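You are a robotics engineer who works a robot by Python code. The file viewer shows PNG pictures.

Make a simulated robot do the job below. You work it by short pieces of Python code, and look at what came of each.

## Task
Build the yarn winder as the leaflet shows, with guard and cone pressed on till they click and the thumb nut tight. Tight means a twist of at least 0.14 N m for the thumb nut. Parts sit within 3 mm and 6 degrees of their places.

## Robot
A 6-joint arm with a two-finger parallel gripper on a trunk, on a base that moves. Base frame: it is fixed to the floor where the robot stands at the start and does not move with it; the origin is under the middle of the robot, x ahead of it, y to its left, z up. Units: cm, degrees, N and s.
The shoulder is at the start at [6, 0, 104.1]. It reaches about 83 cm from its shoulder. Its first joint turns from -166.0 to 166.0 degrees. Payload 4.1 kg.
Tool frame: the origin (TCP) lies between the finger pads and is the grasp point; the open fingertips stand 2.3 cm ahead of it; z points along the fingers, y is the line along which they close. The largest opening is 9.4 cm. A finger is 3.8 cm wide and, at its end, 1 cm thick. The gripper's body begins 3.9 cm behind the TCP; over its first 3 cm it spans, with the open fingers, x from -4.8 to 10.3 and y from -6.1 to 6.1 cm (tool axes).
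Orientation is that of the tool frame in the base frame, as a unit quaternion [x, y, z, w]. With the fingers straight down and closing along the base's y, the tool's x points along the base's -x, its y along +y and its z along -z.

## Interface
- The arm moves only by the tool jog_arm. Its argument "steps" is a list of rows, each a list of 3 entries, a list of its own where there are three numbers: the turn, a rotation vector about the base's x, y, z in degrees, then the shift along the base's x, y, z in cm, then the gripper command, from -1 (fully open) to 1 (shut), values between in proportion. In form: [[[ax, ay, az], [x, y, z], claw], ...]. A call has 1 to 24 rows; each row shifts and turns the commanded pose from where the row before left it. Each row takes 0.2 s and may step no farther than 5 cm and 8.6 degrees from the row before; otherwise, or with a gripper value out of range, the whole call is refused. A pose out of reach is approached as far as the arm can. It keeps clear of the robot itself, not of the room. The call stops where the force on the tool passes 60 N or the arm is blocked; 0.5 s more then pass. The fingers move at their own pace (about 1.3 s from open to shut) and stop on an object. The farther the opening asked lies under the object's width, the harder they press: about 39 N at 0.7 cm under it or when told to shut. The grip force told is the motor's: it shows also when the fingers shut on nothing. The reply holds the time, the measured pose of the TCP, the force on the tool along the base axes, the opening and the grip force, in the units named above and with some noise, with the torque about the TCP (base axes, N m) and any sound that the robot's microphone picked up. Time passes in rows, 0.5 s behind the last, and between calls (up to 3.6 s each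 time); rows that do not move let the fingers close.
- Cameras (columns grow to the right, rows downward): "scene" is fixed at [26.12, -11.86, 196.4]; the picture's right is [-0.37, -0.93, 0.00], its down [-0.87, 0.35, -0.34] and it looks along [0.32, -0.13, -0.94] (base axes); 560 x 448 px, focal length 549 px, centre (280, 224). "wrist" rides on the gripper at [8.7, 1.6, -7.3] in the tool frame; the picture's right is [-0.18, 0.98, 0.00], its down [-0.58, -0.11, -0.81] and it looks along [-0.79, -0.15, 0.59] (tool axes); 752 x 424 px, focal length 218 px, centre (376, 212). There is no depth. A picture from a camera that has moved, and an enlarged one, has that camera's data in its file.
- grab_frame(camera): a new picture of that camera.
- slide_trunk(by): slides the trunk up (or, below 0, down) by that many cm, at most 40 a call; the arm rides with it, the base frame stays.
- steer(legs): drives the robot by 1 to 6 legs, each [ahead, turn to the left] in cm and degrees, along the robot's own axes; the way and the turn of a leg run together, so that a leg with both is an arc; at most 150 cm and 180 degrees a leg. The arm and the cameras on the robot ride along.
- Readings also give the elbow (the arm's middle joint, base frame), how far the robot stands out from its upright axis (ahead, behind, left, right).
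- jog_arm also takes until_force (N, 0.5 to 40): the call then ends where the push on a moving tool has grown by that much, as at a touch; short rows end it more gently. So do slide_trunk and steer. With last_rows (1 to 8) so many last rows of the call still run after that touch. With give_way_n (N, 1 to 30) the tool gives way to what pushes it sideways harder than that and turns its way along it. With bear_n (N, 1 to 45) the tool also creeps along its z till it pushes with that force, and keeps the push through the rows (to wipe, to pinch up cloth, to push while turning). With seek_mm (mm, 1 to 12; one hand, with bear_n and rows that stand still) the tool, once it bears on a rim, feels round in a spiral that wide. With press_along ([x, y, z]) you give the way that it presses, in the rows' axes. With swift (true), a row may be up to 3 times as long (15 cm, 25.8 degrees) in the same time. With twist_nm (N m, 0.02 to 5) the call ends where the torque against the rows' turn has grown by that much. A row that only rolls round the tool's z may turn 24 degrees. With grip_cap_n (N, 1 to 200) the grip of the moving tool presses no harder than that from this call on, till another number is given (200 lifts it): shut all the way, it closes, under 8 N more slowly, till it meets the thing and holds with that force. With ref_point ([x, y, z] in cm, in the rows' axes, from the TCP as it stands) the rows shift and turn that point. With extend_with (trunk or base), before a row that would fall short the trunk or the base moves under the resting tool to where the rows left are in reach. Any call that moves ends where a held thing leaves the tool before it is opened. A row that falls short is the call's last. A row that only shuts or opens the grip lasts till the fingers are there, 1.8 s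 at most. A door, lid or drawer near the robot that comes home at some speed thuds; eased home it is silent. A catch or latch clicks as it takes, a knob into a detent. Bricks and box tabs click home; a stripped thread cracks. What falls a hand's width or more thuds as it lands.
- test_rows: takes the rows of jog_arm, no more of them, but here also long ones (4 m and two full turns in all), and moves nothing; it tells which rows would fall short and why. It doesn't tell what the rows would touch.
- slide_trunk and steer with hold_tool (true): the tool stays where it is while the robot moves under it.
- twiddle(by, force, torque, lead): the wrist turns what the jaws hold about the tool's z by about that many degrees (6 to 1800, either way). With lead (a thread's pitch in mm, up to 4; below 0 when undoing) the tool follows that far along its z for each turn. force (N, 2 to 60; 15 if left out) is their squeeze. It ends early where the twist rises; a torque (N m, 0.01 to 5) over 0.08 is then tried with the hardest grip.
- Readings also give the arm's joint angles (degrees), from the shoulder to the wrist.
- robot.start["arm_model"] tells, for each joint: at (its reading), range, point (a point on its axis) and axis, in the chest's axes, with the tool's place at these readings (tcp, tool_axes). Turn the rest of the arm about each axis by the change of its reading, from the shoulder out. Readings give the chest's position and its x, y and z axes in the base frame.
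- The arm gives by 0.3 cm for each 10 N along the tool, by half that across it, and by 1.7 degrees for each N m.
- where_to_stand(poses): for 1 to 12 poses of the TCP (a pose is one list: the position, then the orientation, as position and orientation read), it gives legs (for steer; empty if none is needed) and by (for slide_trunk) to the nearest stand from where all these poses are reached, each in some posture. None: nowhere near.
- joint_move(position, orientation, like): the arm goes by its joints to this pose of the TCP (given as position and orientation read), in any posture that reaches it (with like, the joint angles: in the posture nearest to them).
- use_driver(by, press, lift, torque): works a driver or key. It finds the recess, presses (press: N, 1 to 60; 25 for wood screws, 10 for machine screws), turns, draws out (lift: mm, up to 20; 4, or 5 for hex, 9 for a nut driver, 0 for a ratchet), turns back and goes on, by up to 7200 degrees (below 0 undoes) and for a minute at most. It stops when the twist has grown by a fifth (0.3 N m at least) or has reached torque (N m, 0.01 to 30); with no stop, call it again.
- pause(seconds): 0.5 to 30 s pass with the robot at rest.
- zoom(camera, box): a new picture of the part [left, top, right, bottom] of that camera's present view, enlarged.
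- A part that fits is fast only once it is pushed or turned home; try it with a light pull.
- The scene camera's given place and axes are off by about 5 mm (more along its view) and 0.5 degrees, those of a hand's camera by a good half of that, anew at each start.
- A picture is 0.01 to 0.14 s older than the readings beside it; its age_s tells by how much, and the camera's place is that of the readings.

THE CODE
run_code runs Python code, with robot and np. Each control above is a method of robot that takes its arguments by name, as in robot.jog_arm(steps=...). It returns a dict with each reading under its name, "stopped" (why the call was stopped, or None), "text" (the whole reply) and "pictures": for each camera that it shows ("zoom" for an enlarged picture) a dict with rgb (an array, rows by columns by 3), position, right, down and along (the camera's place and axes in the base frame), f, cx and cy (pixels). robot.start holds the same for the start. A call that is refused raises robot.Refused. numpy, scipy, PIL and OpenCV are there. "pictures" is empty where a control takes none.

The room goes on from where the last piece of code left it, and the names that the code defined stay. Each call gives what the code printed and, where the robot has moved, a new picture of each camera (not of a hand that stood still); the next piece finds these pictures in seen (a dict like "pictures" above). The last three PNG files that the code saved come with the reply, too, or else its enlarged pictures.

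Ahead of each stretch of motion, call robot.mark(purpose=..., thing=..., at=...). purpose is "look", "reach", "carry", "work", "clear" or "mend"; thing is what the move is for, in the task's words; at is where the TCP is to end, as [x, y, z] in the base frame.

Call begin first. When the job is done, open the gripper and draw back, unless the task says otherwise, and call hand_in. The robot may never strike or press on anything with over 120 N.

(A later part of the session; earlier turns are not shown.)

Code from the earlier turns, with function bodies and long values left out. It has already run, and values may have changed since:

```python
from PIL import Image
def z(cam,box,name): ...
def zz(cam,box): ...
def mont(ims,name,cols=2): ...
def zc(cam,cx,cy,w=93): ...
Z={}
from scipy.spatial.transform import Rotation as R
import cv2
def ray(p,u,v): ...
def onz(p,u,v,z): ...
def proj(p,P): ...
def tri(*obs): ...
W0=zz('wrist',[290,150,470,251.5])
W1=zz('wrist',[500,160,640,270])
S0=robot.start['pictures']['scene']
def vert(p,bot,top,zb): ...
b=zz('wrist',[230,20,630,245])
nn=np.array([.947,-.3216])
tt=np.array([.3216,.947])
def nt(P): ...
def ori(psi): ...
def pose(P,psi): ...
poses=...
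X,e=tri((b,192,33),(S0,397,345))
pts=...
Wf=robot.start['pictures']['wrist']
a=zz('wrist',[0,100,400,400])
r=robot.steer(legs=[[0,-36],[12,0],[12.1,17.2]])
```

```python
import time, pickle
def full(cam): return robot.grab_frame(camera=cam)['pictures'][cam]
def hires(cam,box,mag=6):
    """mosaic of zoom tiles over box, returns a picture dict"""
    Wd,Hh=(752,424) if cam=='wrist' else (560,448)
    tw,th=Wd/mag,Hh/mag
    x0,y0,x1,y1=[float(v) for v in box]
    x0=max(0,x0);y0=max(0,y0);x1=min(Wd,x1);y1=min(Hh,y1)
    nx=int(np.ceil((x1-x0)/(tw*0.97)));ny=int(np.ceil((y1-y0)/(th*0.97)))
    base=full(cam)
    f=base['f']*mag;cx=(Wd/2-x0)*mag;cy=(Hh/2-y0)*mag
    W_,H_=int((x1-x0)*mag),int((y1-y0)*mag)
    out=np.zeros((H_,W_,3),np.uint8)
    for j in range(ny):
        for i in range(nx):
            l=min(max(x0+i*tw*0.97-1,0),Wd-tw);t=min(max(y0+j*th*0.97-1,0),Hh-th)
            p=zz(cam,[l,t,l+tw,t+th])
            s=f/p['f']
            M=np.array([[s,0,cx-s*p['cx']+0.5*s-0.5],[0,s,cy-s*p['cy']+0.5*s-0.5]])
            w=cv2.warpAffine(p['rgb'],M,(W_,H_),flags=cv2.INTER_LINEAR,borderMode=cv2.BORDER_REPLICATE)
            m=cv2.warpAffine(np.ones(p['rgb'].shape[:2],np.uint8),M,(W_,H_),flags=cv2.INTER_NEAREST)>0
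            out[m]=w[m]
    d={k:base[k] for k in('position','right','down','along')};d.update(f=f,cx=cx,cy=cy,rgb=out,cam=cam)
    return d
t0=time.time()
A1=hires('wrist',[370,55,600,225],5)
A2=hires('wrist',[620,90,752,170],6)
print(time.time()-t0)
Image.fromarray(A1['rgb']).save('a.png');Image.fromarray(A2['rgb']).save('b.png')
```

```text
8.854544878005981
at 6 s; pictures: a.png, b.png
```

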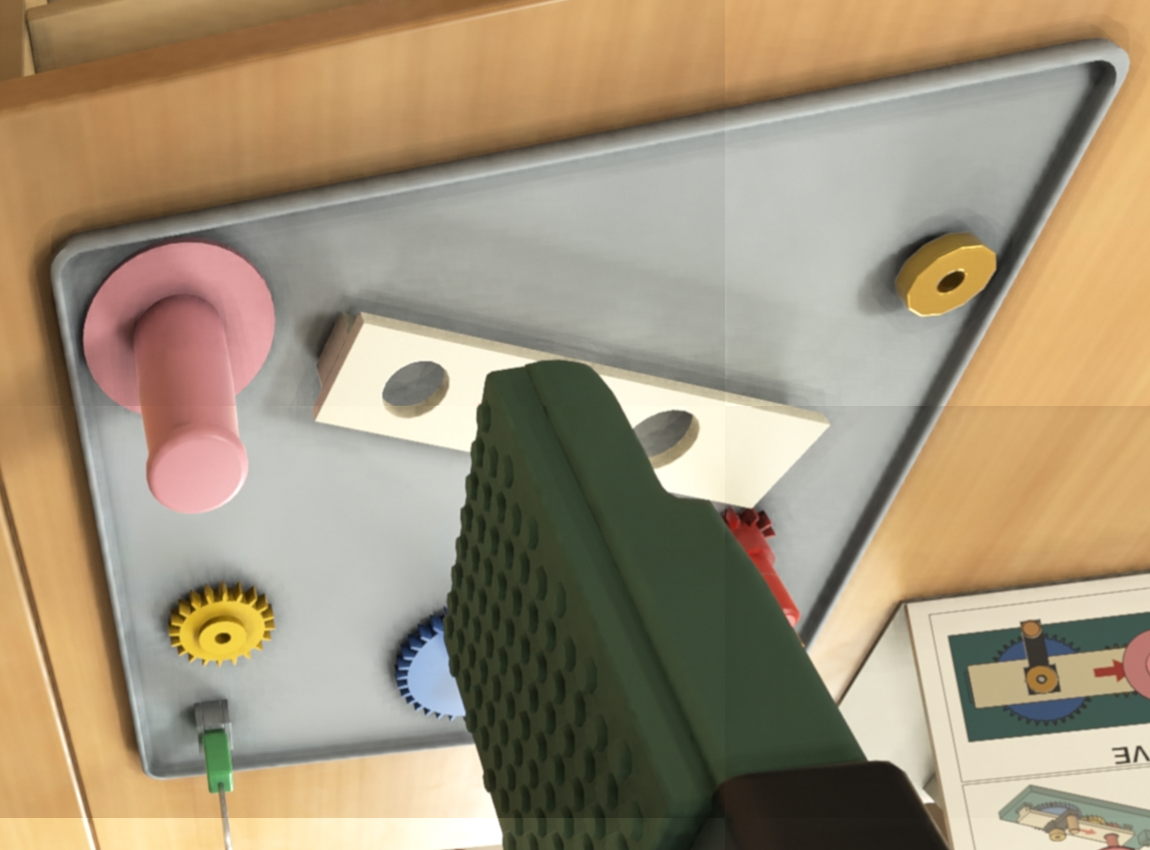

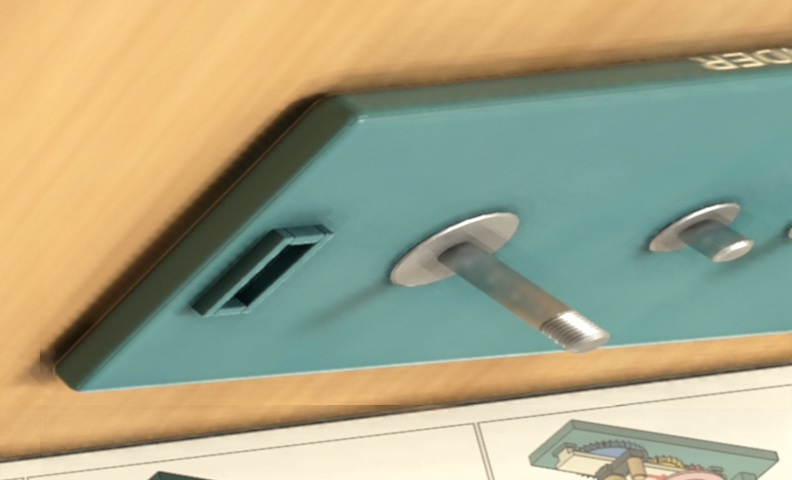

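```python
from scipy.optimize import least_squares
from scipy.sparse import lil_matrix
PICS={};OBS=[]   # name->(pic,cam,posekey)
def addpic(name,p,cam,key=None): PICS[name]=(p,cam,key or name)
def ob(pic,**kw):
    global OBS
    for k,v in kw.items():
        OBS=[o for o in OBS if not(o[0]==pic and o[1]==k)]
        OBS.append((pic,k,float(v[0]),float(v[1])))
CAL={'wrist':np.zeros(6),'scene':np.zeros(6)};PERT={};PT={}
def corr(p,d,e=None):
    Rm=np.stack([p['right'],p['down'],p['along']],1)
    U,_,Vt=np.linalg.svd(Rm);Rm=U@Vt
    pos=np.array(p['position'])+Rm@d[:3];Rn=Rm@R.from_rotvec(np.radians(d[3:6])).as_matrix()
    if e is not None:
        pos=pos+e[:3];Rn=R.from_rotvec(np.radians(e[3:6])).as_matrix()@Rn
    q=dict(p);q.update(position=pos,right=Rn[:,0],down=Rn[:,1],along=Rn[:,2]);return q
def C(name,pert=True):
    p,cam,key=PICS[name];return corr(p,CAL[cam],PERT.get(key) if pert else None)
EXTRA=[]
def BA(verbose=True,sp=0.04,sr=0.08):
    cnt={}
    for o in OBS: cnt.setdefault(o[1],set()).add(PICS[o[0]][2])
    names=[k for k in cnt if len(cnt[k])>1]
    obs=[o for o in OBS if o[1] in names]
    keys=sorted({PICS[o[0]][2] for o in obs if PICS[o[0]][1]=='wrist'})
    x0=[CAL['wrist'],CAL['scene']]+[PERT.get(k,np.zeros(6)) for k in keys]+[PT[n] if n in PT else tri(*[(C(o[0]),o[2],o[3]) for o in obs if o[1]==n])[0] for n in names]
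    x0=np.concatenate(x0);nk=len(keys)
    def unpack(x):
        return {'wrist':x[:6],'scene':x[6:12]},{k:x[12+6*i:18+6*i] for i,k in enumerate(keys)},{n:x[12+6*nk+3*i:15+6*nk+3*i] for i,n in enumerate(names)}
    def res(x,detail=False):
        cal,pe,pt=unpack(x);cs={}
        for n in {o[0] for o in obs}:
            p,cam,key=PICS[n];cs[n]=corr(p,cal[cam],pe.get(key))
        r=[]
        for n,k,u,v in obs:
            q=cs[n];dist=np.linalg.norm(pt[k]-q['position'])
            s=np.hypot(1.3,0.015*q['f']/dist)
            r.append((proj(q,pt[k])-[u,v])/s)
        if detail: return r
        r=list(np.concatenate(r))
        r+=list(cal['wrist']/[.2,.2,.2,.3,.3,.3])+list(cal['scene']/[.4,.4,.8,.4,.4,.4])
        for k in keys: r+=list(pe[k]/[sp,sp,sp,sr,sr,sr])
        for f in EXTRA: r+=list(f(cal,pt))
        return np.array(r)
    s=least_squares(res,x0,loss='soft_l1',f_scale=2)
    cal,pe,pt=unpack(s.x);CAL.update(cal);PERT.update(pe);PT.update(pt)
    cov=np.linalg.pinv(s.jac.T@s.jac);sd=np.sqrt(np.diag(cov))
    if verbose:
        print('wrist',cal['wrist'],'+-',sd[:6]);print('scene',cal['scene'],'+-',sd[6:12])
        for i,n in enumerate(names):
            if verbose is True or n in verbose: print(n,pt[n],'+-',sd[12+6*nk+3*i:15+6*nk+3*i],len(cnt[n]))
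        for o,r_ in zip(obs,res(s.x,True)):
            if np.abs(r_).max()>2: print('  big',o,r_)
for n in Z: addpic('s_'+n,Z[n],'scene','S')
addpic('S0',S0,'scene','S');addpic('W0',W0,'wrist','w0');addpic('W1',W1,'wrist','w0');addpic('A1',A1,'wrist','w1');addpic('A2',A2,'wrist','w1')
ob('W0',nut=(595,263),yel=(130,351),gh1=(424,308),gh2=(260,251),gc1=(528,319),gc3=(192,251),gc4=(222,207))
ob('s_nut',nut=(280,229));ob('s_yellow',yel=(286,214));ob('s_guardL',gh1=(304,243),gc1=(69,239),gc2=(119,105));ob('s_guardR',gh2=(328,252),gc3=(461,220),gc4=(419,361))
ob('s_cone',cone=(372,154));ob('s_guide',guide=(301,139))
ob('A1',nut=(951,282),yel=(223,638),gh2=(416,389),gc1=(830,424),gc2=(756,507),gc3=(315,421),gc4=(366,321),cone=(197,472),guide=(221,786))
ob('s_baseR',bpost=(192,153),bwash=(228,217));ob('s_baseL',ypost=(500,198),ywash=(512,213),rpost=(338,167),rwash=(375,212))
ob('A2',bpost=(590,343),bwash=(455,250),ypost=(735,252),ywash=(695,229))
BA()
sb=C('s_blue')
sq=[onz(sb,*q,94.4) for q in((261,141),(320,148),(313,197),(252,190))]
print(sq)
for i in range(4):
    d=sq[(i+1)%4]-sq[i];print(np.degrees(np.arctan2(d[1],d[0])),np.linalg.norm(d))
```

```text
wrist [-0.06  0.08  0.09 -0.07 -0.1  -0.12] +- [0.19 0.19 0.2  0.23 0.25 0.21]
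scene [-0.12  0.13  0.04  0.09 -0.03 -0.28] +- [0.36 0.34 0.51 0.23 0.23 0.23]
nut [ 53.27 -28.58  92.27] +- [0.4  0.31 0.36] 3
yel [ 57.89 -59.22  92.31] +- [0.44 0.31 0.4 ] 3
gh1 [ 54.62 -38.87  93.36] +- [0.4  0.3  0.37] 2
gh2 [ 47.28 -47.08  93.32] +- [0.37 0.27 0.35] 3
gc1 [ 57.25 -32.74  93.22] +- [0.42 0.31 0.36] 3
gc3 [ 46.79 -51.01  93.23] +- [0.37 0.27 0.36] 3
gc4 [ 43.51 -48.06  93.17] +- [0.35 0.26 0.35] 3
gc2 [ 60.37 -35.59  93.49] +- [0.43 0.32 0.37] 2
cone [ 41.83 -54.76  99.76] +- [0.34 0.25 0.34] 2
guide [ 64.93 -62.47  96.01] +- [0.47 0.34 0.4 ] 2
bpost [71.88 -4.34 97.19] +- [0.52 0.44 0.42] 2
bwash [71.86 -4.34 92.26] +- [0.54 0.45 0.45] 2
ypost [74.52  2.11 93.6 ] +- [0.57 0.49 0.46] 2
ywash [74.55  2.1  92.28] +- [0.57 0.49 0.47] 2
[array([ 68.48, -47.43,  94.4 ]), array([ 67.62, -48.95,  94.4 ]), array([ 66.24, -48.08,  94.4 ]), array([ 67.11, -46.51,  94.4 ])]
-119.17654463579419 1.7494131870121203
147.82728728623846 1.6383156667907832
61.10714359614241 1.7993476885542967
-33.88704252514048 1.6505602083484936
at 6 s; pictures: none, as the robot has not moved
```

```python
def rect(p,c,z,half=3,n=600,psi=0,grid=1.0):
    """top view on plane z; picture up = direction psi, picture left = psi+90"""
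    a=np.radians(psi);fw=np.array([np.cos(a),np.sin(a)]);lf=np.array([-np.sin(a),np.cos(a)])
    s=(np.arange(n)+.5-n/2)*2*half/n
    U,V=np.meshgrid(s,s)
    XY=np.array(c[:2])-V[...,None]*fw-U[...,None]*lf
    P=np.concatenate([XY,np.full((n,n,1),z)],-1)
    uv=(proj(p,P)-.5).astype(np.float32)
    im=cv2.remap(p['rgb'],uv[...,0],uv[...,1],cv2.INTER_CUBIC)
    if grid:
        ov=im.copy()
        for g in np.arange(-np.floor(half/grid),np.floor(half/grid)+1):
            q=int(round(n/2+g*grid*n/2/half));col=(255,0,255) if g==0 else (255,255,255)
            cv2.line(ov,(q,0),(q,n),col,1);cv2.line(ov,(0,q),(n,q),col,1)
        im=cv2.addWeighted(im,.65,ov,.35,0)
    return im
mont([rect(C('s_blue'),(67.3,-47.8),94.4,1.5,psi=-30,grid=.3),rect(C('s_blue'),(67.3,-47.8),91.5,5,psi=-30),rect(C('s_yellow'),(57.9,-59.2),91.7,3,psi=0),rect(C('s_crank'),(64.3,-36),91.6,3,psi=0)],'a.png')
```

```text
at 6 s; pictures: a.png
```

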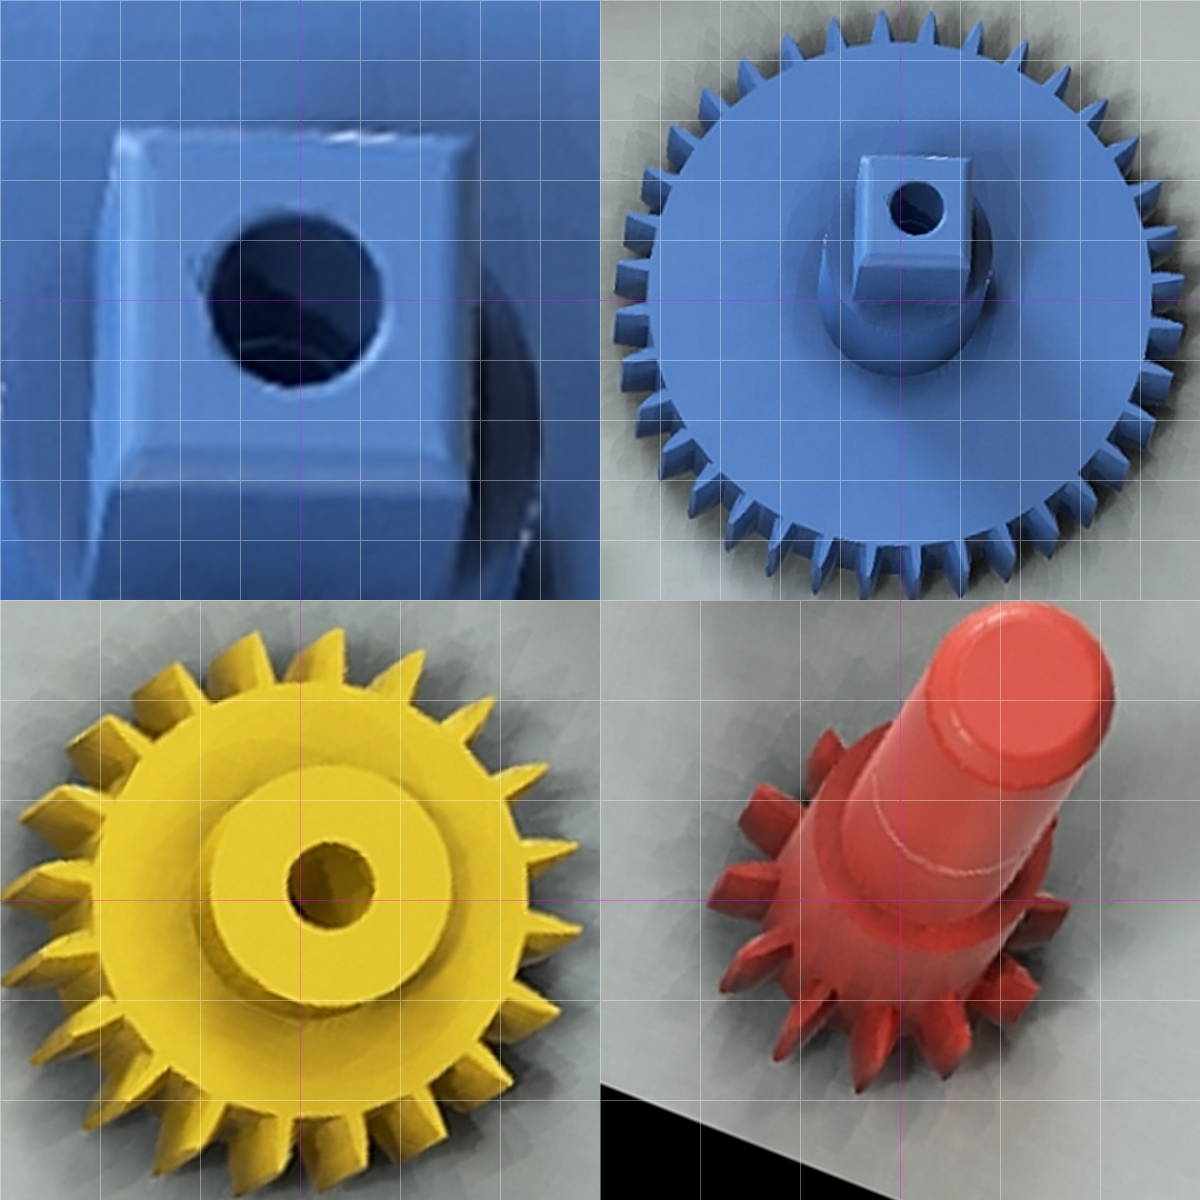

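```python
from scipy.interpolate import PchipInterpolator
ST={'r':r,'claw':-1.0}
def claw(w): return float(np.clip(1-w/4.7,-1,1))
def cur():
    r=ST['r'];return np.array(r['position']),R.from_quat(r['orientation'])
def yaw_of(Rr):
    f=Rr.apply([0,1,0]);return np.degrees(np.arctan2(-f[0],f[1]))
def brief(r):
    print('t',r['time'],'pos',r['position'],'psi %.2f'%yaw_of(R.from_quat(r['orientation'])),'z',R.from_quat(r['orientation']).apply([0,0,1]).round(4).tolist(),'F',r['wrist_force'],'Tq',r['wrist_torque'],'w',r['grip_width'],'gf',r['grip_force'],'J',r['joint angles'],'stopped',r['stopped'])
    for k in r:
        if k not in('time','position','orientation','wrist_force','wrist_torque','grip_width','grip_force','joint angles','stopped','text','pictures','elbow','trunk travel left (down, up)','robot x, y, heading','stands out','chest position','chest axes'): print('  ',k,r[k])
def jog(steps,quiet=False,**kw):
    r=robot.jog_arm(steps=[[list(map(float,a)),list(map(float,b)),float(c)] for a,b,c in steps],**kw);ST['r']=r;ST['claw']=steps[-1][2]
    if not quiet: brief(r)
    return r
def plan(wps,psi=None,w=None,vmax=4.2,amax=8.0,turn=None,Rt=None,ts=(0,1),nmin=2):
    """rows through way points; psi = end yaw (turn = signed total turn, if given)"""
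    p0,Rc=cur()
    P=np.array([p0]+[np.array(q,float) for q in wps])
    d=np.r_[0,np.cumsum(np.maximum(np.linalg.norm(np.diff(P,axis=0),axis=1),1e-4))]
    f=PchipInterpolator(d,P);ss=np.linspace(0,d[-1],400);pp=f(ss)
    al=np.r_[0,np.cumsum(np.linalg.norm(np.diff(pp,axis=0),axis=1))]+np.linspace(0,1e-6,400)
    y0=yaw_of(Rc)
    if Rt is None: Rt=ori(y0 if psi is None else psi)
    if turn is None: turn=(yaw_of(Rt)-y0+180)%360-180
    rest=(R.from_euler('z',-turn,degrees=True)*Rt*Rc.inv()).as_rotvec()
    c1=ST['claw'] if w is None else (1.0 if w==0 else claw(w))
    for n in range(nmin,80):
        k=np.arange(n);v=np.minimum(np.minimum((k+1)/2.5,(n-k)/3.0),1);u=np.r_[0,np.cumsum(v)]/v.sum()
        Q=np.stack([np.interp(u*al[-1],al,pp[:,i]) for i in range(3)],1)
        ur=np.clip((np.arange(n+1)/n-ts[0])/(ts[1]-ts[0]),0,1) if ts!=(0,1) else u
        Rs=[R.from_euler('z',turn*t,degrees=True)*R.from_rotvec(rest*t)*Rc for t in ur]
        rows=[[(Rs[i+1]*Rs[i].inv()).as_rotvec(degrees=True),Q[i+1]-Q[i],c1] for i in range(n)]
        if max(np.linalg.norm(x[1]) for x in rows)<=vmax and max(np.linalg.norm(x[0]) for x in rows)<=amax: break
    return rows
def go(wps,psi=None,w=None,kw={},**k):
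    rows=plan(wps,psi,w,**k)
    for i in range(0,len(rows),24):
        r=jog(rows[i:i+24],**kw)
        if r['stopped']: break
    return r
def test(rows): print(robot.test_rows(steps=[[list(map(float,a)),list(map(float,b)),float(c)] for a,b,c in rows[:24]])['text'])
rows=plan([(58,-46,108)],-31.2,5.0);print(len(rows));test(rows)
r=go([(58,-46,108)],-31.2,5.0)
```

```text
11
every row is in reach
t 8.5 pos [57.88, -45.99, 108.07] psi -31.10 z [0.0019, -0.0005, -1.0] F [-1.0, -0.1, 0.5] Tq [-0.01, 0.01, -0.03] w 5.0 gf 0.1 J [25.8, 19.7, 0.0, 101.8, 0.0, 58.4, -13.6] stopped None
   joints allow a turn about the tool's z of [180.0, -160.0]
at 8 s; pictures: scene, wrist
```

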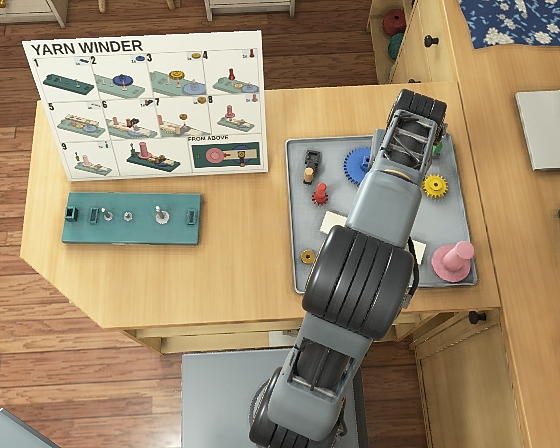

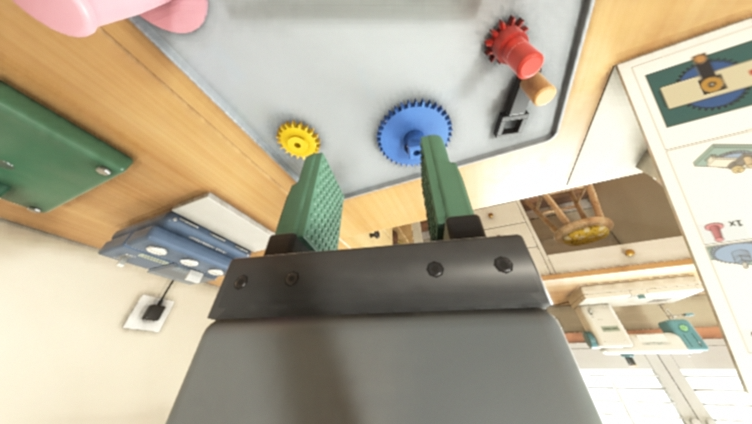

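```python
B1=hires('wrist',[265,90,465,260],6)
B2=hires('wrist',[470,5,590,145],6)
addpic('B1',B1,'wrist','w2');addpic('B2',B2,'wrist','w2')
Image.fromarray(B1['rgb']).save('a.png');Image.fromarray(B2['rgb']).save('b.png')
```

```text
at 8 s; pictures: a.png, b.png
```

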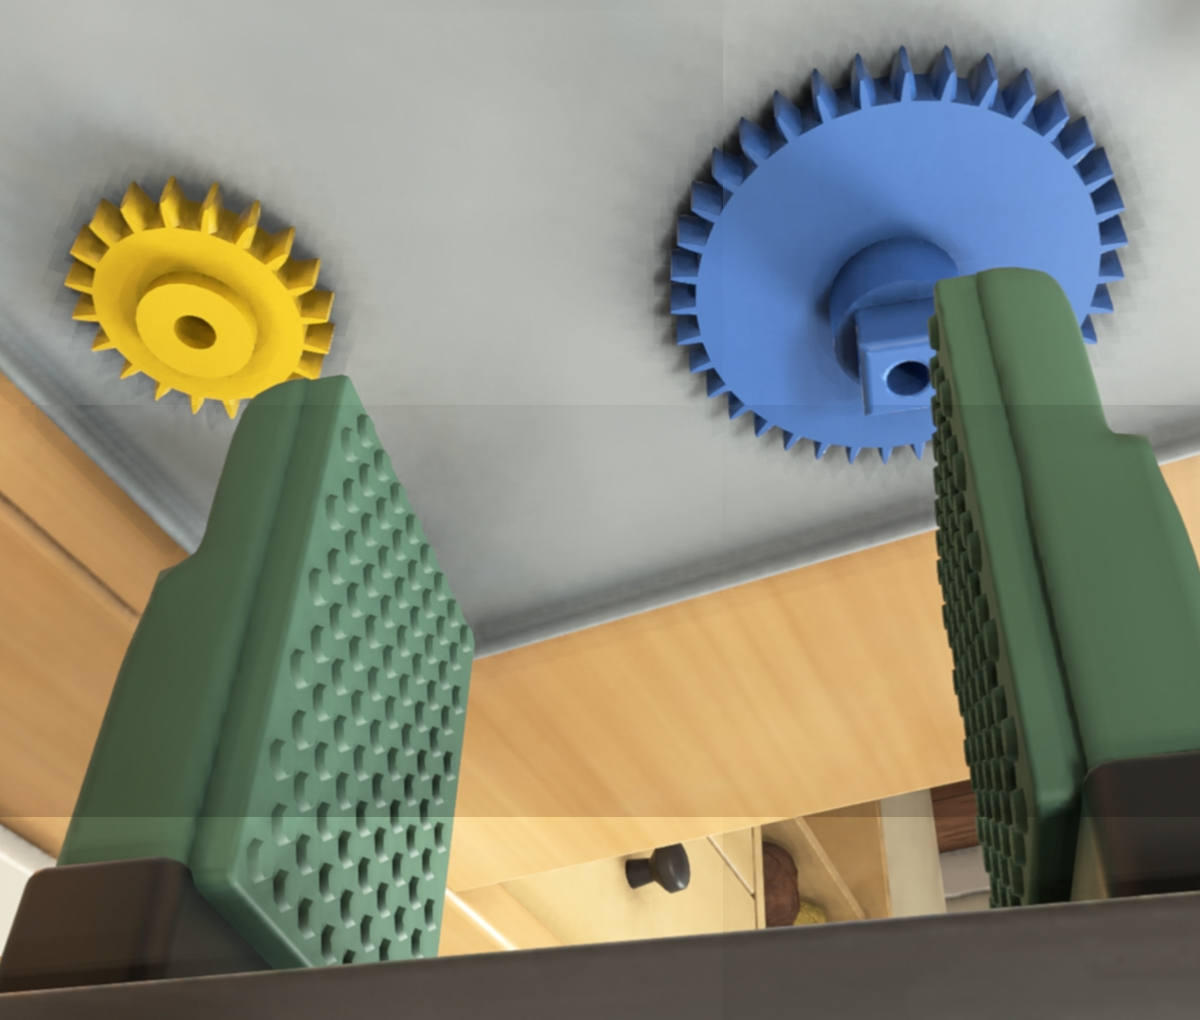

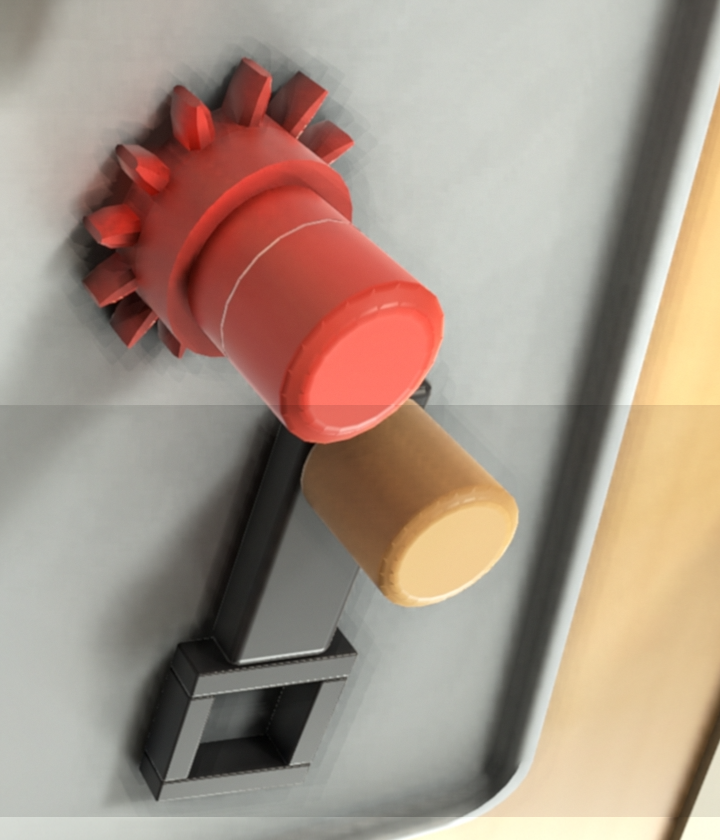

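```python
ob('B1',yel=(195,332),blue=(908,378))
ob('s_blue',blue=(287,169.5))
ob('B2',red=(366,369),knob=(455,552),ck1=(158,801),ck2=(193,698),ck3=(347,674))
ob('s_crank',red=(329,282),knob=(238,174),ck1=(317,41),ck2=(303,121),ck3=(209,107))
BA()
def extr(p,r):
    Rt=R.from_quat(r['orientation']);P=np.array(r['position'])
    return {k:(Rt.inv().apply(np.array(p[k])-(P if k=='position' else 0))) for k in('position','right','down','along')}
EX=[extr(Wf,robot.start),extr(B1,ST['r'])]
for e in EX: print({k:v.round(4).tolist() for k,v in e.items()})
def toolpic(p,cal=True):
    q=dict(p);q.update({k:np.mean([e[k] for e in EX],0) for k in EX[0]})
    return corr(q,CAL['wrist'] if cal else np.zeros(6))
for cal in (False,True):
    q=toolpic(B1,cal)
    print([proj(q,P) for P in((1.9,-2.5,2.3),(1.9,2.5,2.3),(-1.9,-2.5,2.3))])
```

```text
wrist [ 0.03  0.16  0.11  0.35 -0.29 -0.31] +- [0.18 0.2  0.19 0.18 0.17 0.19]
scene [-0.02  0.5   0.3   0.12 -0.   -0.29] +- [0.34 0.38 0.38 0.2  0.19 0.16]
nut [ 53.01 -28.64  92.01] +- [0.22 0.22 0.31] 3
yel [ 57.65 -59.28  91.98] +- [0.19 0.2  0.29] 4
gh1 [ 54.37 -38.92  93.08] +- [0.21 0.21 0.32] 2
gh2 [ 47.02 -47.11  93.13] +- [0.2  0.19 0.29] 3
gc1 [ 56.99 -32.8   92.92] +- [0.22 0.21 0.31] 3
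gc3 [ 46.52 -51.03  93.05] +- [0.19 0.19 0.29] 3
gc4 [ 43.24 -48.08  93.01] +- [0.19 0.19 0.28] 3
gc2 [ 60.12 -35.65  93.18] +- [0.22 0.21 0.32] 2
cone [ 41.56 -54.74  99.67] +- [0.19 0.19 0.28] 2
guide [ 64.71 -62.56  95.65] +- [0.21 0.22 0.34] 2
bpost [71.7  -4.41 96.72] +- [0.3  0.29 0.38] 2
bwash [71.66 -4.41 91.79] +- [0.31 0.29 0.4 ] 2
ypost [74.35  2.05 93.09] +- [0.33 0.32 0.42] 2
ywash [74.38  2.05 91.77] +- [0.33 0.32 0.43] 2
blue [ 67.06 -47.77  94.19] +- [0.26 0.21 0.34] 2
red [ 64.09 -35.98  96.75] +- [0.23 0.2  0.27] 2
knob [ 68.78 -35.22  95.19] +- [0.24 0.21 0.27] 2
ck1 [ 73.53 -39.99  91.78] +- [0.27 0.21 0.3 ] 2
ck2 [ 71.4  -38.69  91.93] +- [0.27 0.21 0.31] 2
ck3 [ 73.07 -36.33  91.63] +- [0.27 0.22 0.3 ] 2
  big ('s_crank', 'knob', 238.0, 174.0) [-0.53  2.26]
  big ('s_crank', 'ck2', 303.0, 121.0) [ 1.16 -5.82]
  big ('s_crank', 'ck3', 209.0, 107.0) [ 1.02 -7.24]
{'position': [8.6825, 1.4874, -7.2974], 'right': [-0.1851, 0.9827, 0.0013], 'down': [-0.5828, -0.1088, -0.8053], 'along': [-0.7912, -0.1497, 0.5929]}
{'position': [8.742, 1.7404, -7.1859], 'right': [-0.1837, 0.9829, 0.0003], 'down': [-0.5795, -0.1081, -0.8078], 'along': [-0.794, -0.1487, 0.5895]}
[array([353.44, 361.96]), array([922.42, 271.54]), array([480.25, 635.27])]
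[array([357.05, 348.13]), array([930.75, 257.82]), array([483.86, 627.62])]
at 8 s; pictures: none, as the robot has not moved
```

```python
print(ST['r']['text'])
print(ST['r']['pictures'].keys())
for nm,p in (('seen',seen['wrist']),('B1',B1),('now',full('wrist'))):
    print(nm,p['position'].tolist(),p['along'].tolist(),p['right'].tolist())
    print('   ',{k:v.round(4).tolist() for k,v in extr(p,ST['r']).items()})
print(robot.grab_frame(camera='wrist')['text'])
print([m for m in dir(robot) if not m.startswith('_')])
```

```text
time: 8.5
position: [57.88, -45.99, 108.07]
orientation: [0.268, 0.963, 0.0, 0.001]
wrist_force: [-1.0, -0.1, 0.5]
wrist_torque: [-0.01, 0.01, -0.03]
grip_width: 5.0
grip_force: 0.1
joint angles: [25.8, 19.7, 0.0, 101.8, 0.0, 58.4, -13.6]
elbow: [36.09, -24.5, 140.3]
joints allow a turn about the tool's z of: [180.0, -160.0]
trunk travel left (down, up): [-55.1, 3.9]
robot x, y, heading: [20.63, -12.76, -18.4]
stands out: [51.4, 25.5, 26.8, 26.8]
chest position: [20.42, -12.76, 112.1]
chest axes: [[0.9466, -0.3225, 0.0], [0.3225, 0.9466, 0.0], [0.0, 0.0, 1.0]]
dict_keys([])
seen [51.28, -39.98, 115.24] [0.6042, -0.5378, -0.588] [0.6651, 0.7467, 0.0006]
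    {'position': [8.742, 1.7404, -7.1859], 'right': [-0.1837, 0.9829, 0.0003], 'down': [-0.5795, -0.1081, -0.8078], 'along': [-0.794, -0.1487, 0.5895]}
B1 [51.28, -39.98, 115.24] [0.6042, -0.5378, -0.588] [0.6651, 0.7467, 0.0006]
    {'position': [8.742, 1.7404, -7.1859], 'right': [-0.1837, 0.9829, 0.0003], 'down': [-0.5795, -0.1081, -0.8078], 'along': [-0.794, -0.1487, 0.5895]}
now [51.28, -39.98, 115.24] [0.6042, -0.5378, -0.588] [0.6651, 0.7467, 0.0006]
    {'position': [8.742, 1.7404, -7.1859], 'right': [-0.1837, 0.9829, 0.0003], 'down': [-0.5795, -0.1081, -0.8078], 'along': [-0.794, -0.1487, 0.5895]}
taken
['Refused', 'start']
at 8 s; pictures: none, as the robot has not moved
```

```python
E0=dict(position=np.array([8.7,1.6,-7.3]),right=np.array([-0.1844,0.9828,0.0]),down=np.array([-0.581,-0.109,-0.8066]),along=np.array([-0.7927,-0.1487,0.5912]))
def toolpose(p):
    Rc=np.stack([p['right'],p['down'],p['along']],1);Re=np.stack([E0['right'],E0['down'],E0['along']],1)
    Rt=R.from_matrix(Rc)*R.from_matrix(Re).inv()
    return np.array(p['position'])-Rt.apply(E0['position']),Rt
for p in (Wf,A1,B1):
    P,Rt=toolpose(p);print(P,yaw_of(Rt),Rt.apply([0,0,1]).round(4).tolist())
am=robot.start['arm_model']
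def fk(J,r):
    M=R.identity();t=np.zeros(3)
    for a0,a,pt,ax in zip(am['at'],J,am['point'],am['axis']):
        if np.linalg.norm(ax)<.5: continue
        Rj=R.from_rotvec(np.radians(a-a0)*np.array(ax)/np.linalg.norm(ax));tj=np.array(pt)-Rj.apply(pt)
        t=t+M.apply(tj);M=M*Rj
    P=M.apply(am['tcp'])+t;A=np.array(r['chest axes']).T
    return A@P+np.array(r['chest position'])
print(fk(ST['r']['joint angles'],ST['r']))
```

```text
[ 16.92 -35.68 116.25] 0.07637491991398881 [-0.0003, -0.0008, -1.0]
[ 25.11 -51.88 124.26] -18.80805104307927 [0.0003, 0.0002, -1.0]
[ 57.93 -45.86 107.97] -31.06813354516973 [0.0033, -0.0022, -1.0]
[ 57.83 -46.01 108.06]
at 8 s; pictures: none, as the robot has not moved
```

```python
LOG={}
def fused(p,r):
    P,Rt=toolpose(p);P2=np.array(r['position']);R2=R.from_quat(r['orientation'])
    Pm=.4*P+.6*P2;Rm=R.from_rotvec(.5*(R2*Rt.inv()).as_rotvec())*Rt
    q=dict(p);q['position']=Pm+Rm.apply(E0['position'])
    for k in('right','down','along'): q[k]=Rm.apply(E0[k])
    return q
def addw(name,p,key,r=None):
    r=r or ST['r'];LOG[key]=r;addpic(name,fused(p,r),'wrist',key)
def toolpic(p):
    q=dict(p);q.update(E0);return corr(q,CAL['wrist'])
r1=dict(position=[25.0,-51.84,124.13],orientation=[0.164,0.986,-0.001,0.0])
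addw('W0',W0,'w0',robot.start);addw('W1',W1,'w0',robot.start);addw('A1',A1,'w1',r1);addw('A2',A2,'w1',r1);addw('B1',B1,'w2');addw('B2',B2,'w2')
ob('B2',ck2=(198,676),ck3=(356,652));ob('s_crank',knob=(238,172))
FING=[(B1,(1.87,-2.57,2.27),(347,376)),(B1,(1.87,2.57,2.27),(936,281)),(A1,(1.87,4.77,2.27),(487,374))]
def ex_f(cal,pt):
    o=[]
    for p,P,uv in FING:
        q=dict(p);q.update(E0);q=corr(q,cal['wrist']);o+=list((proj(q,P)-uv)/(p['f']/1310*7))
    return o
def ex_geo(cal,pt):
    o=[]
    for a_,b_ in(('bpost','bwash'),('ypost','ywash'),('rpost','rwash')):
        if a_ in pt and b_ in pt: o+=list((pt[a_][:2]-pt[b_][:2])/.01)
    for g in(('bwash','ywash','rwash'),('gh1','gh2','gc1','gc2','gc3','gc4'),('ck1','ck2','ck3','ck4')):
        g=[k for k in g if k in pt]
        for k in g[1:]: o.append((pt[k][2]-pt[g[0]][2])/.02)
    return o
EXTRA[:]=[ex_f,ex_geo]
BA(sp=.06,sr=.1)
P=PT['blue']
r=go([(P[0]-.8,P[1]+.2,101.5),(P[0],P[1],98.3)],-31.2,4.0)
```

```text
wrist [ 0.03 -0.06  0.08  0.34 -0.26 -0.05] +- [0.05 0.06 0.1  0.17 0.16 0.16]
scene [-0.05  0.34  0.38 -0.03 -0.02 -0.13] +- [0.32 0.32 0.31 0.17 0.18 0.16]
nut [ 52.94 -28.53  91.91] +- [0.14 0.12 0.2 ] 3
yel [ 57.51 -59.17  91.82] +- [0.12 0.13 0.21] 4
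gh1 [ 54.29 -38.82  92.91] +- [0.13 0.11 0.19] 2
gh2 [ 46.93 -47.    92.91] +- [0.11 0.1  0.19] 3
gc1 [ 56.86 -32.69  92.9 ] +- [0.14 0.11 0.19] 3
gc3 [ 46.39 -50.89  92.91] +- [0.11 0.11 0.19] 3
gc4 [ 43.11 -47.93  92.91] +- [0.11 0.1  0.19] 3
gc2 [ 60.09 -35.56  92.92] +- [0.14 0.12 0.19] 2
cone [ 41.44 -54.63  99.45] +- [0.11 0.1  0.2 ] 2
guide [ 64.54 -62.46  95.49] +- [0.16 0.15 0.26] 2
bpost [71.64 -4.35 96.7 ] +- [0.22 0.18 0.25] 2
bwash [71.64 -4.35 91.77] +- [0.22 0.18 0.26] 2
ypost [74.33  2.1  93.09] +- [0.24 0.21 0.27] 2
ywash [74.33  2.1  91.77] +- [0.24 0.21 0.27] 2
blue [ 66.85 -47.64  94.25] +- [0.2  0.13 0.26] 2
red [ 64.03 -35.91  96.68] +- [0.15 0.1  0.19] 2
knob [ 68.73 -35.16  95.14] +- [0.17 0.11 0.18] 2
ck1 [ 73.41 -39.93  91.77] +- [0.19 0.12 0.19] 2
ck2 [ 71.07 -38.44  91.77] +- [0.17 0.12 0.2 ] 2
ck3 [ 72.55 -36.07  91.77] +- [0.18 0.12 0.19] 2
t 10.2 pos [67.18, -47.85, 98.39] psi -31.21 z [-0.0014, 0.0025, -1.0] F [0.3, 0.4, 0.3] Tq [0.01, -0.01, -0.01] w 3.99 gf 0.0 J [20.2, 41.4, 0.0, 84.9, -0.1, 53.9, -7.9] stopped None
   joints allow a turn about the tool's z of [180.0, -160.0]
at 10 s; pictures: scene, wrist
```

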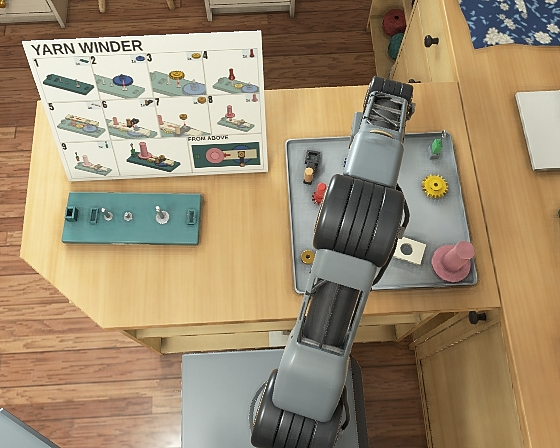

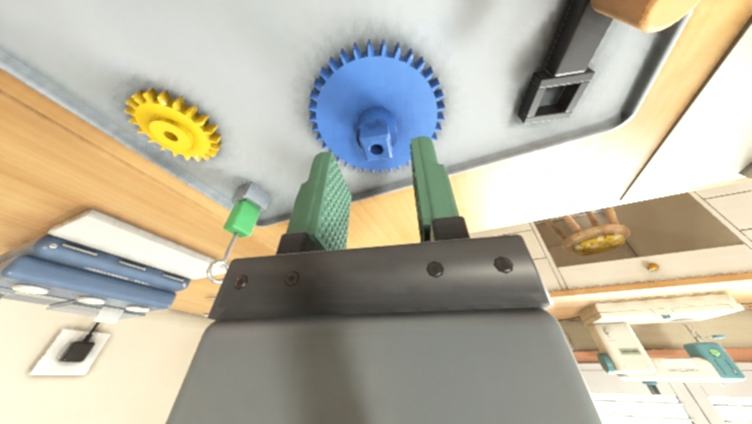

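```python
C1=hires('wrist',[295,30,460,190],6);C2=hires('wrist',[115,78,280,290],5);C3=hires('wrist',[505,0,660,135],6)
for n,p in(('C1',C1),('C2',C2),('C3',C3)): addw(n,p,'w3')
print(toolpose(C1)[0],toolpose(C1)[1].apply([0,0,1]).round(4).tolist(),fk(ST['r']['joint angles'],ST['r']))
Image.fromarray(C1['rgb']).save('a.png');Image.fromarray(C2['rgb']).save('b.png');Image.fromarray(C3['rgb']).save('c.png')
```

```text
[ 67.12 -47.74  98.51] [-0.0019, 0.0, -1.0] [ 66.95 -47.82  98.41]
at 10 s; pictures: a.png, b.png, c.png
```

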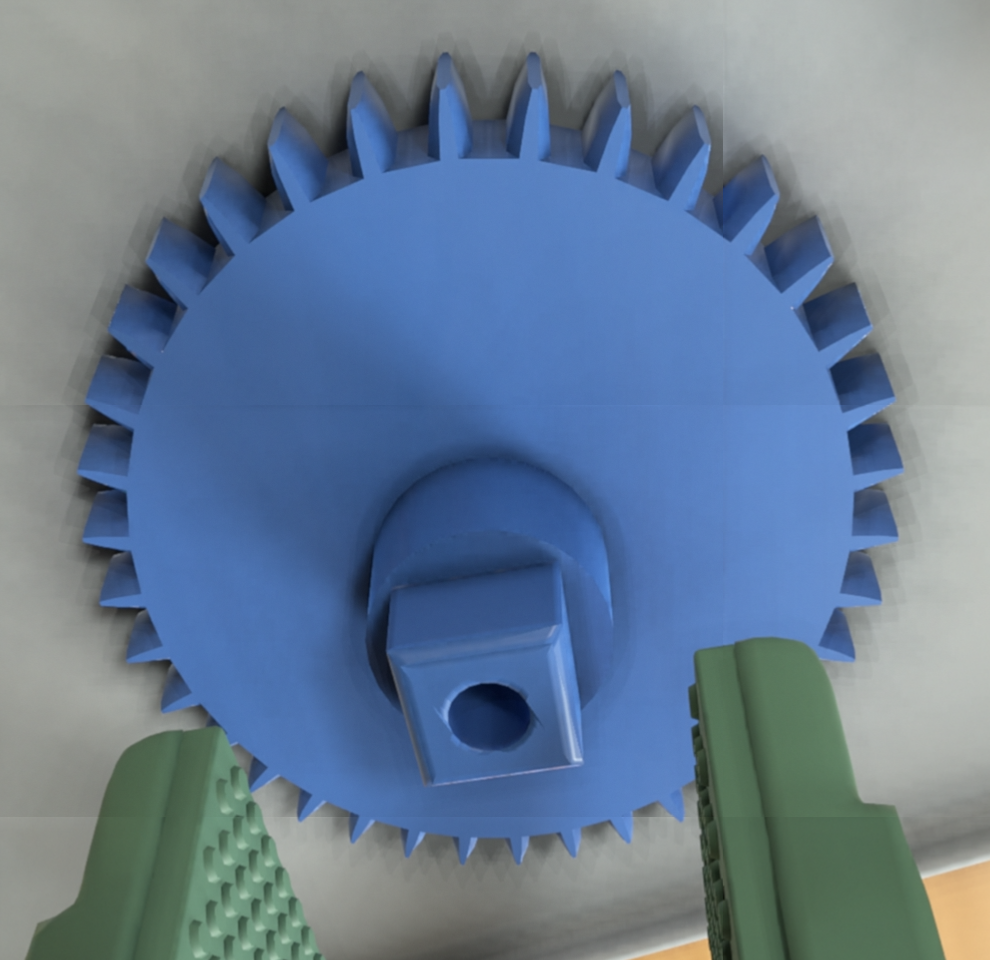

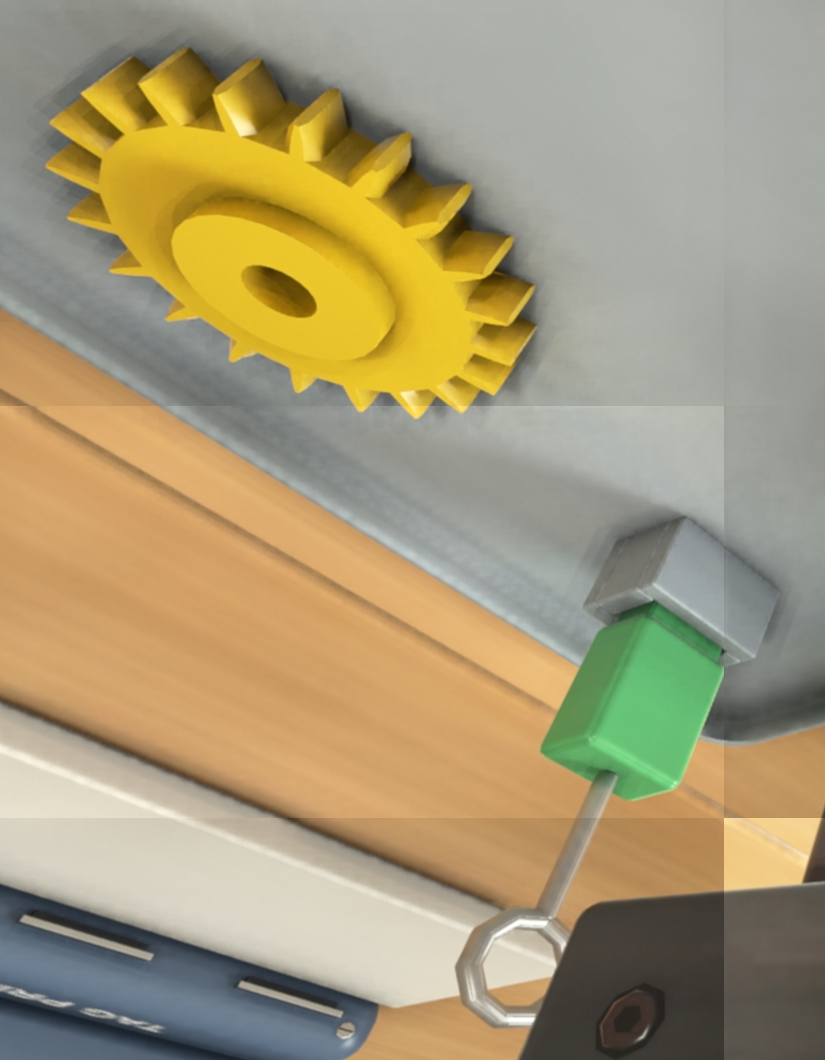

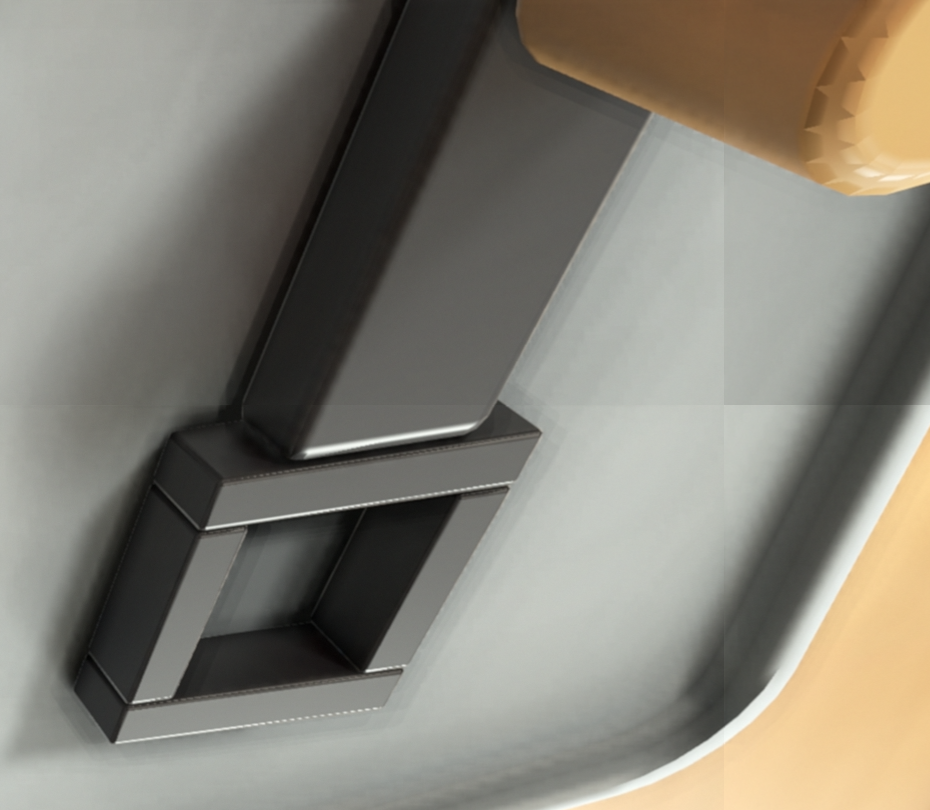

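```python
ob('C1',blue=(490,717));ob('C2',yel=(280,291),guide=(607,774));ob('C3',ck1=(115,742),ck2=(221,482),ck3=(541,432),ck4=(386,707))
ob('s_crank',ck4=(224,26));ob('B2',ck4=(305,781))
FING+=[(C1,(1.87,-2.07,2.27),(222,726)),(C1,(1.87,2.07,2.27),(696,650))]
BA(sp=.07,sr=.1)
def toolof(name):
    p,cam,key=PICS[name];e=PERT.get(key,np.zeros(6));q=corr(p,np.zeros(6),e);return toolpose(q)
Pt,Rt=toolof('C1');print('tcp',Pt,yaw_of(Rt),'blue in tool',Rt.inv().apply(PT['blue']-Pt))
q=C('C1');bz=PT['blue'][2];bc=PT['blue'][:2]
def circ(c,r,z,n=90):
    a=np.linspace(0,2*np.pi,n+1);return np.stack([c[0]+r*np.cos(a),c[1]+r*np.sin(a),np.full(n+1,z)],1)
def draw(p,curves,im=None,col=(255,0,0)):
    im=(p['rgb'] if im is None else im).copy()
    for cu in curves:
        uv=proj(p,cu)-.5;cv2.polylines(im,[np.round(uv*16).astype(np.int32)],False,col,1,cv2.LINE_AA,4)
    return im
def zon(p,u,v,c,r):
    """height at which the ray meets the vertical cylinder (c,r), near and far"""
    o,d=ray(p,u,v);a=d[:2]@d[:2];b=2*d[:2]@(o[:2]-c);cc=(o[:2]-c)@(o[:2]-c)-r*r;D=np.sqrt(max(b*b-4*a*cc,0))
    return o[2]+d[2]*(-b-D)/2/a,o[2]+d[2]*(-b+D)/2/a
def fitcirc(p,uvs,c=None,r=None,z=None,z0=92):
    uvs=np.array(uvs,float)
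    def un(x): return (x[:2] if c is None else np.array(c[:2])),(x[2] if r is None else r),(x[3] if z is None else z)
    P=np.array([onz(p,*uv,z0 if z is None else z) for uv in uvs]);m=P.mean(0)
    x0=np.array([m[0],m[1],np.linalg.norm(P[:,:2]-m[:2],axis=1).mean(),z0])
    def f(x):
        c_,r_,z_=un(x);P=np.array([onz(p,*uv,z_) for uv in uvs]);return np.r_[np.linalg.norm(P[:,:2]-c_,axis=1)-r_,1e-5*(x-x0)]
    s=least_squares(f,x0);return un(s.x)+(float(np.abs(s.fun).max()),)
root=[(490,158),(332,188),(648,192),(130,450),(128,520),(852,510),(845,430),(490,838),(388,823),(595,822),(190,297),(785,292)]
print('root',fitcirc(q,root,c=bc))
print('hub base',fitcirc(q,[(490,458),(375,545),(610,550),(430,475),(555,478)],c=bc))
print('hub top',fitcirc(q,[(490,530),(367,640),(612,630),(425,546),(560,552)],c=bc))
sqb=[onz(q,*uv,93.0) for uv in((394,591),(556,565))];print(sqb,np.linalg.norm(sqb[0]-sqb[1]))
Image.fromarray(rect(q,bc,bz,1.5,psi=-31.2,grid=.3)).save('a.png')
```

```text
wrist [ 0.03 -0.08  0.09  0.25 -0.28  0.  ] +- [0.04 0.05 0.09 0.14 0.13 0.15]
scene [-0.05  0.4   0.17  0.08 -0.05 -0.04] +- [0.32 0.33 0.27 0.16 0.17 0.14]
nut [ 53.09 -28.54  91.87] +- [0.11 0.09 0.16] 3
yel [ 57.6  -59.24  91.86] +- [0.09 0.09 0.13] 5
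gh1 [ 54.42 -38.86  92.89] +- [0.1  0.08 0.14] 2
gh2 [ 47.03 -47.04  92.89] +- [0.09 0.08 0.14] 3
gc1 [ 57.01 -32.72  92.88] +- [0.11 0.09 0.14] 3
gc3 [ 46.48 -50.94  92.89] +- [0.09 0.09 0.14] 3
gc4 [ 43.19 -47.97  92.88] +- [0.09 0.08 0.14] 3
gc2 [ 60.25 -35.6   92.89] +- [0.11 0.09 0.14] 2
cone [ 41.5  -54.68  99.45] +- [0.1  0.09 0.17] 2
guide [ 64.69 -62.59  95.43] +- [0.1  0.1  0.14] 3
bpost [71.88 -4.32 96.69] +- [0.18 0.14 0.2 ] 2
bwash [71.88 -4.32 91.74] +- [0.18 0.14 0.22] 2
ypost [74.59  2.15 93.06] +- [0.2  0.16 0.22] 2
ywash [74.59  2.15 91.75] +- [0.2  0.16 0.22] 2
blue [ 67.04 -47.75  94.18] +- [0.13 0.1  0.19] 3
red [ 64.18 -35.95  96.66] +- [0.11 0.08 0.15] 2
knob [ 68.9  -35.21  95.12] +- [0.13 0.08 0.14] 2
ck1 [ 73.61 -40.    91.73] +- [0.12 0.09 0.14] 3
ck2 [ 71.25 -38.5   91.73] +- [0.12 0.08 0.14] 3
ck3 [ 72.76 -36.14  91.72] +- [0.12 0.09 0.14] 3
ck4 [ 75.15 -37.62  91.73] +- [0.13 0.09 0.14] 3
tcp [ 67.11 -47.77  98.41] -31.099128451237792 blue in tool [ 0.05 -0.02  4.23]
root (array([ 67.04, -47.75]), np.float64(4.1886490996231895), np.float64(91.43716205528163), 0.039883266364708625)
hub base (array([ 67.04, -47.75]), np.float64(1.403680963968342), np.float64(91.57990948220207), 0.02201848282222807)
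hub top (array([ 67.04, -47.75]), np.float64(1.3611848834215694), np.float64(92.92576417832146), 0.018628129188547726)
[array([ 65.82, -48.03,  93.  ]), array([ 66.74, -46.55,  93.  ])] 1.7408773488489782
at 10 s; pictures: a.png
```

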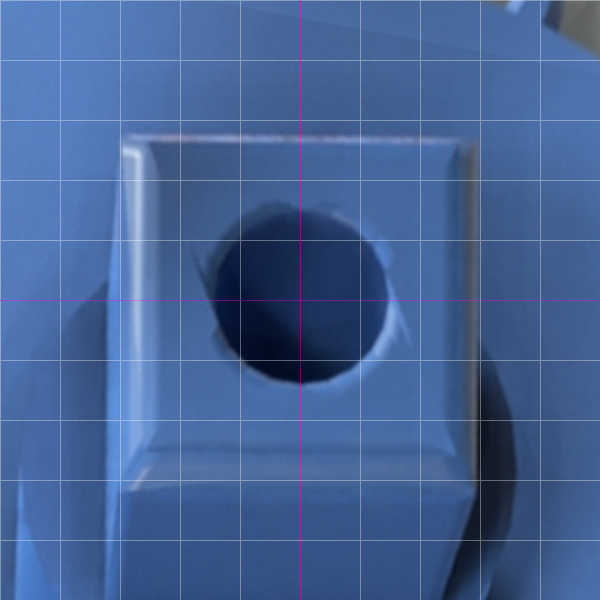

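```python
w1=dict(C('A1'));w1.update(f=218.4,cx=376,cy=212)
print('leaflet top right',tri((w1,577,297),(C('S0'),261.5,31)),'bottom right',tri((w1,551,175),(C('S0'),268,172)))
c=ST['claw']
jog([[[0,0,-.2],[0,0,-1.3],c],[[0,0,-.2],[-.04,0,-1.1],c],[[0,0,0],[0,0,-.55],c]],quiet=True)
r=jog([[[0,0,0],[0,0,0],1]])
```

```text
leaflet top right (array([ 88.04, -32.88, 116.58]), [0.2, 0.2]) bottom right (array([ 74.07, -28.18,  90.03]), [0.03, 0.03])
t 12.2 pos [67.05, -47.82, 95.39] psi -31.58 z [-0.0039, 0.0011, -1.0] F [0.8, 0.2, -0.1] Tq [-0.04, 0.01, -0.02] w 1.74 gf 38.7 J [20.2, 44.4, 0.0, 85.4, -0.2, 50.3, -7.3] stopped None
   mean force [-0.1, -0.22, -0.1]
   joints allow a turn about the tool's z of [180.0, -160.0]
at 12 s; pictures: scene, wrist
```

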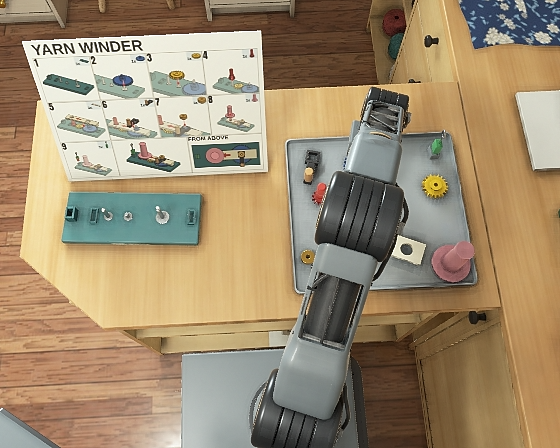

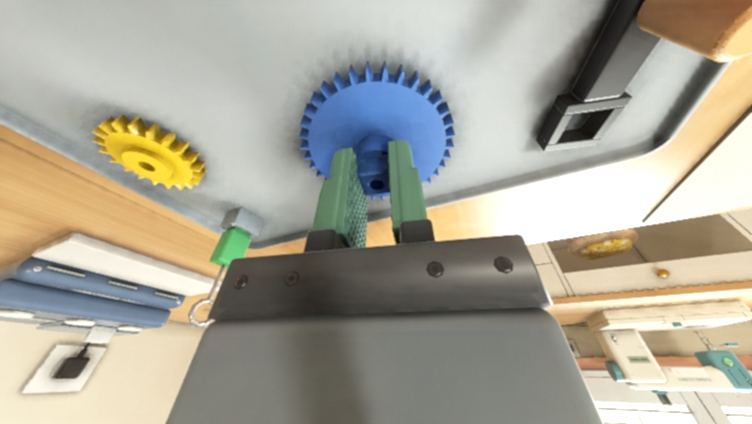

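```python
D1=hires('wrist',[290,55,465,210],6);D2=hires('wrist',[85,105,275,335],4);D3=hires('wrist',[525,70,645,160],6)
for n,p in(('D1',D1),('D2',D2),('D3',D3)): addw(n,p,'w4')
Image.fromarray(D1['rgb']).save('a.png');mont([D2['rgb'],D3['rgb']],'b.png')
PSI=-22.75
fw=lambda psi:np.array([np.cos(np.radians(psi)),np.sin(np.radians(psi)),0])
lf=lambda psi:fw(psi+90)
robot.mark(purpose='carry',thing='blue gear',at=[71.9,-4.3,96.9])
tgt=PT['bpost']-7.5*lf(PSI);tgt[2]=103.2
r=go([(66.9,-47.6,100.5),(66.2,-43,104),(65.5,-27,104.5),tgt],PSI)
```

```text
t 15.4 pos [68.94, -11.13, 103.08] psi -22.84 z [0.0028, 0.0035, -1.0] F [0.0, -0.6, -1.5] Tq [-0.02, 0.0, -0.01] w 1.73 gf 39.1 J [-23.6, 21.3, 0.0, 109.1, 0.3, 49.3, 27.6] stopped None
   joints allow a turn about the tool's z of [140.0, -200.0]
at 15 s; pictures: scene, wrist, a.png, b.png
```

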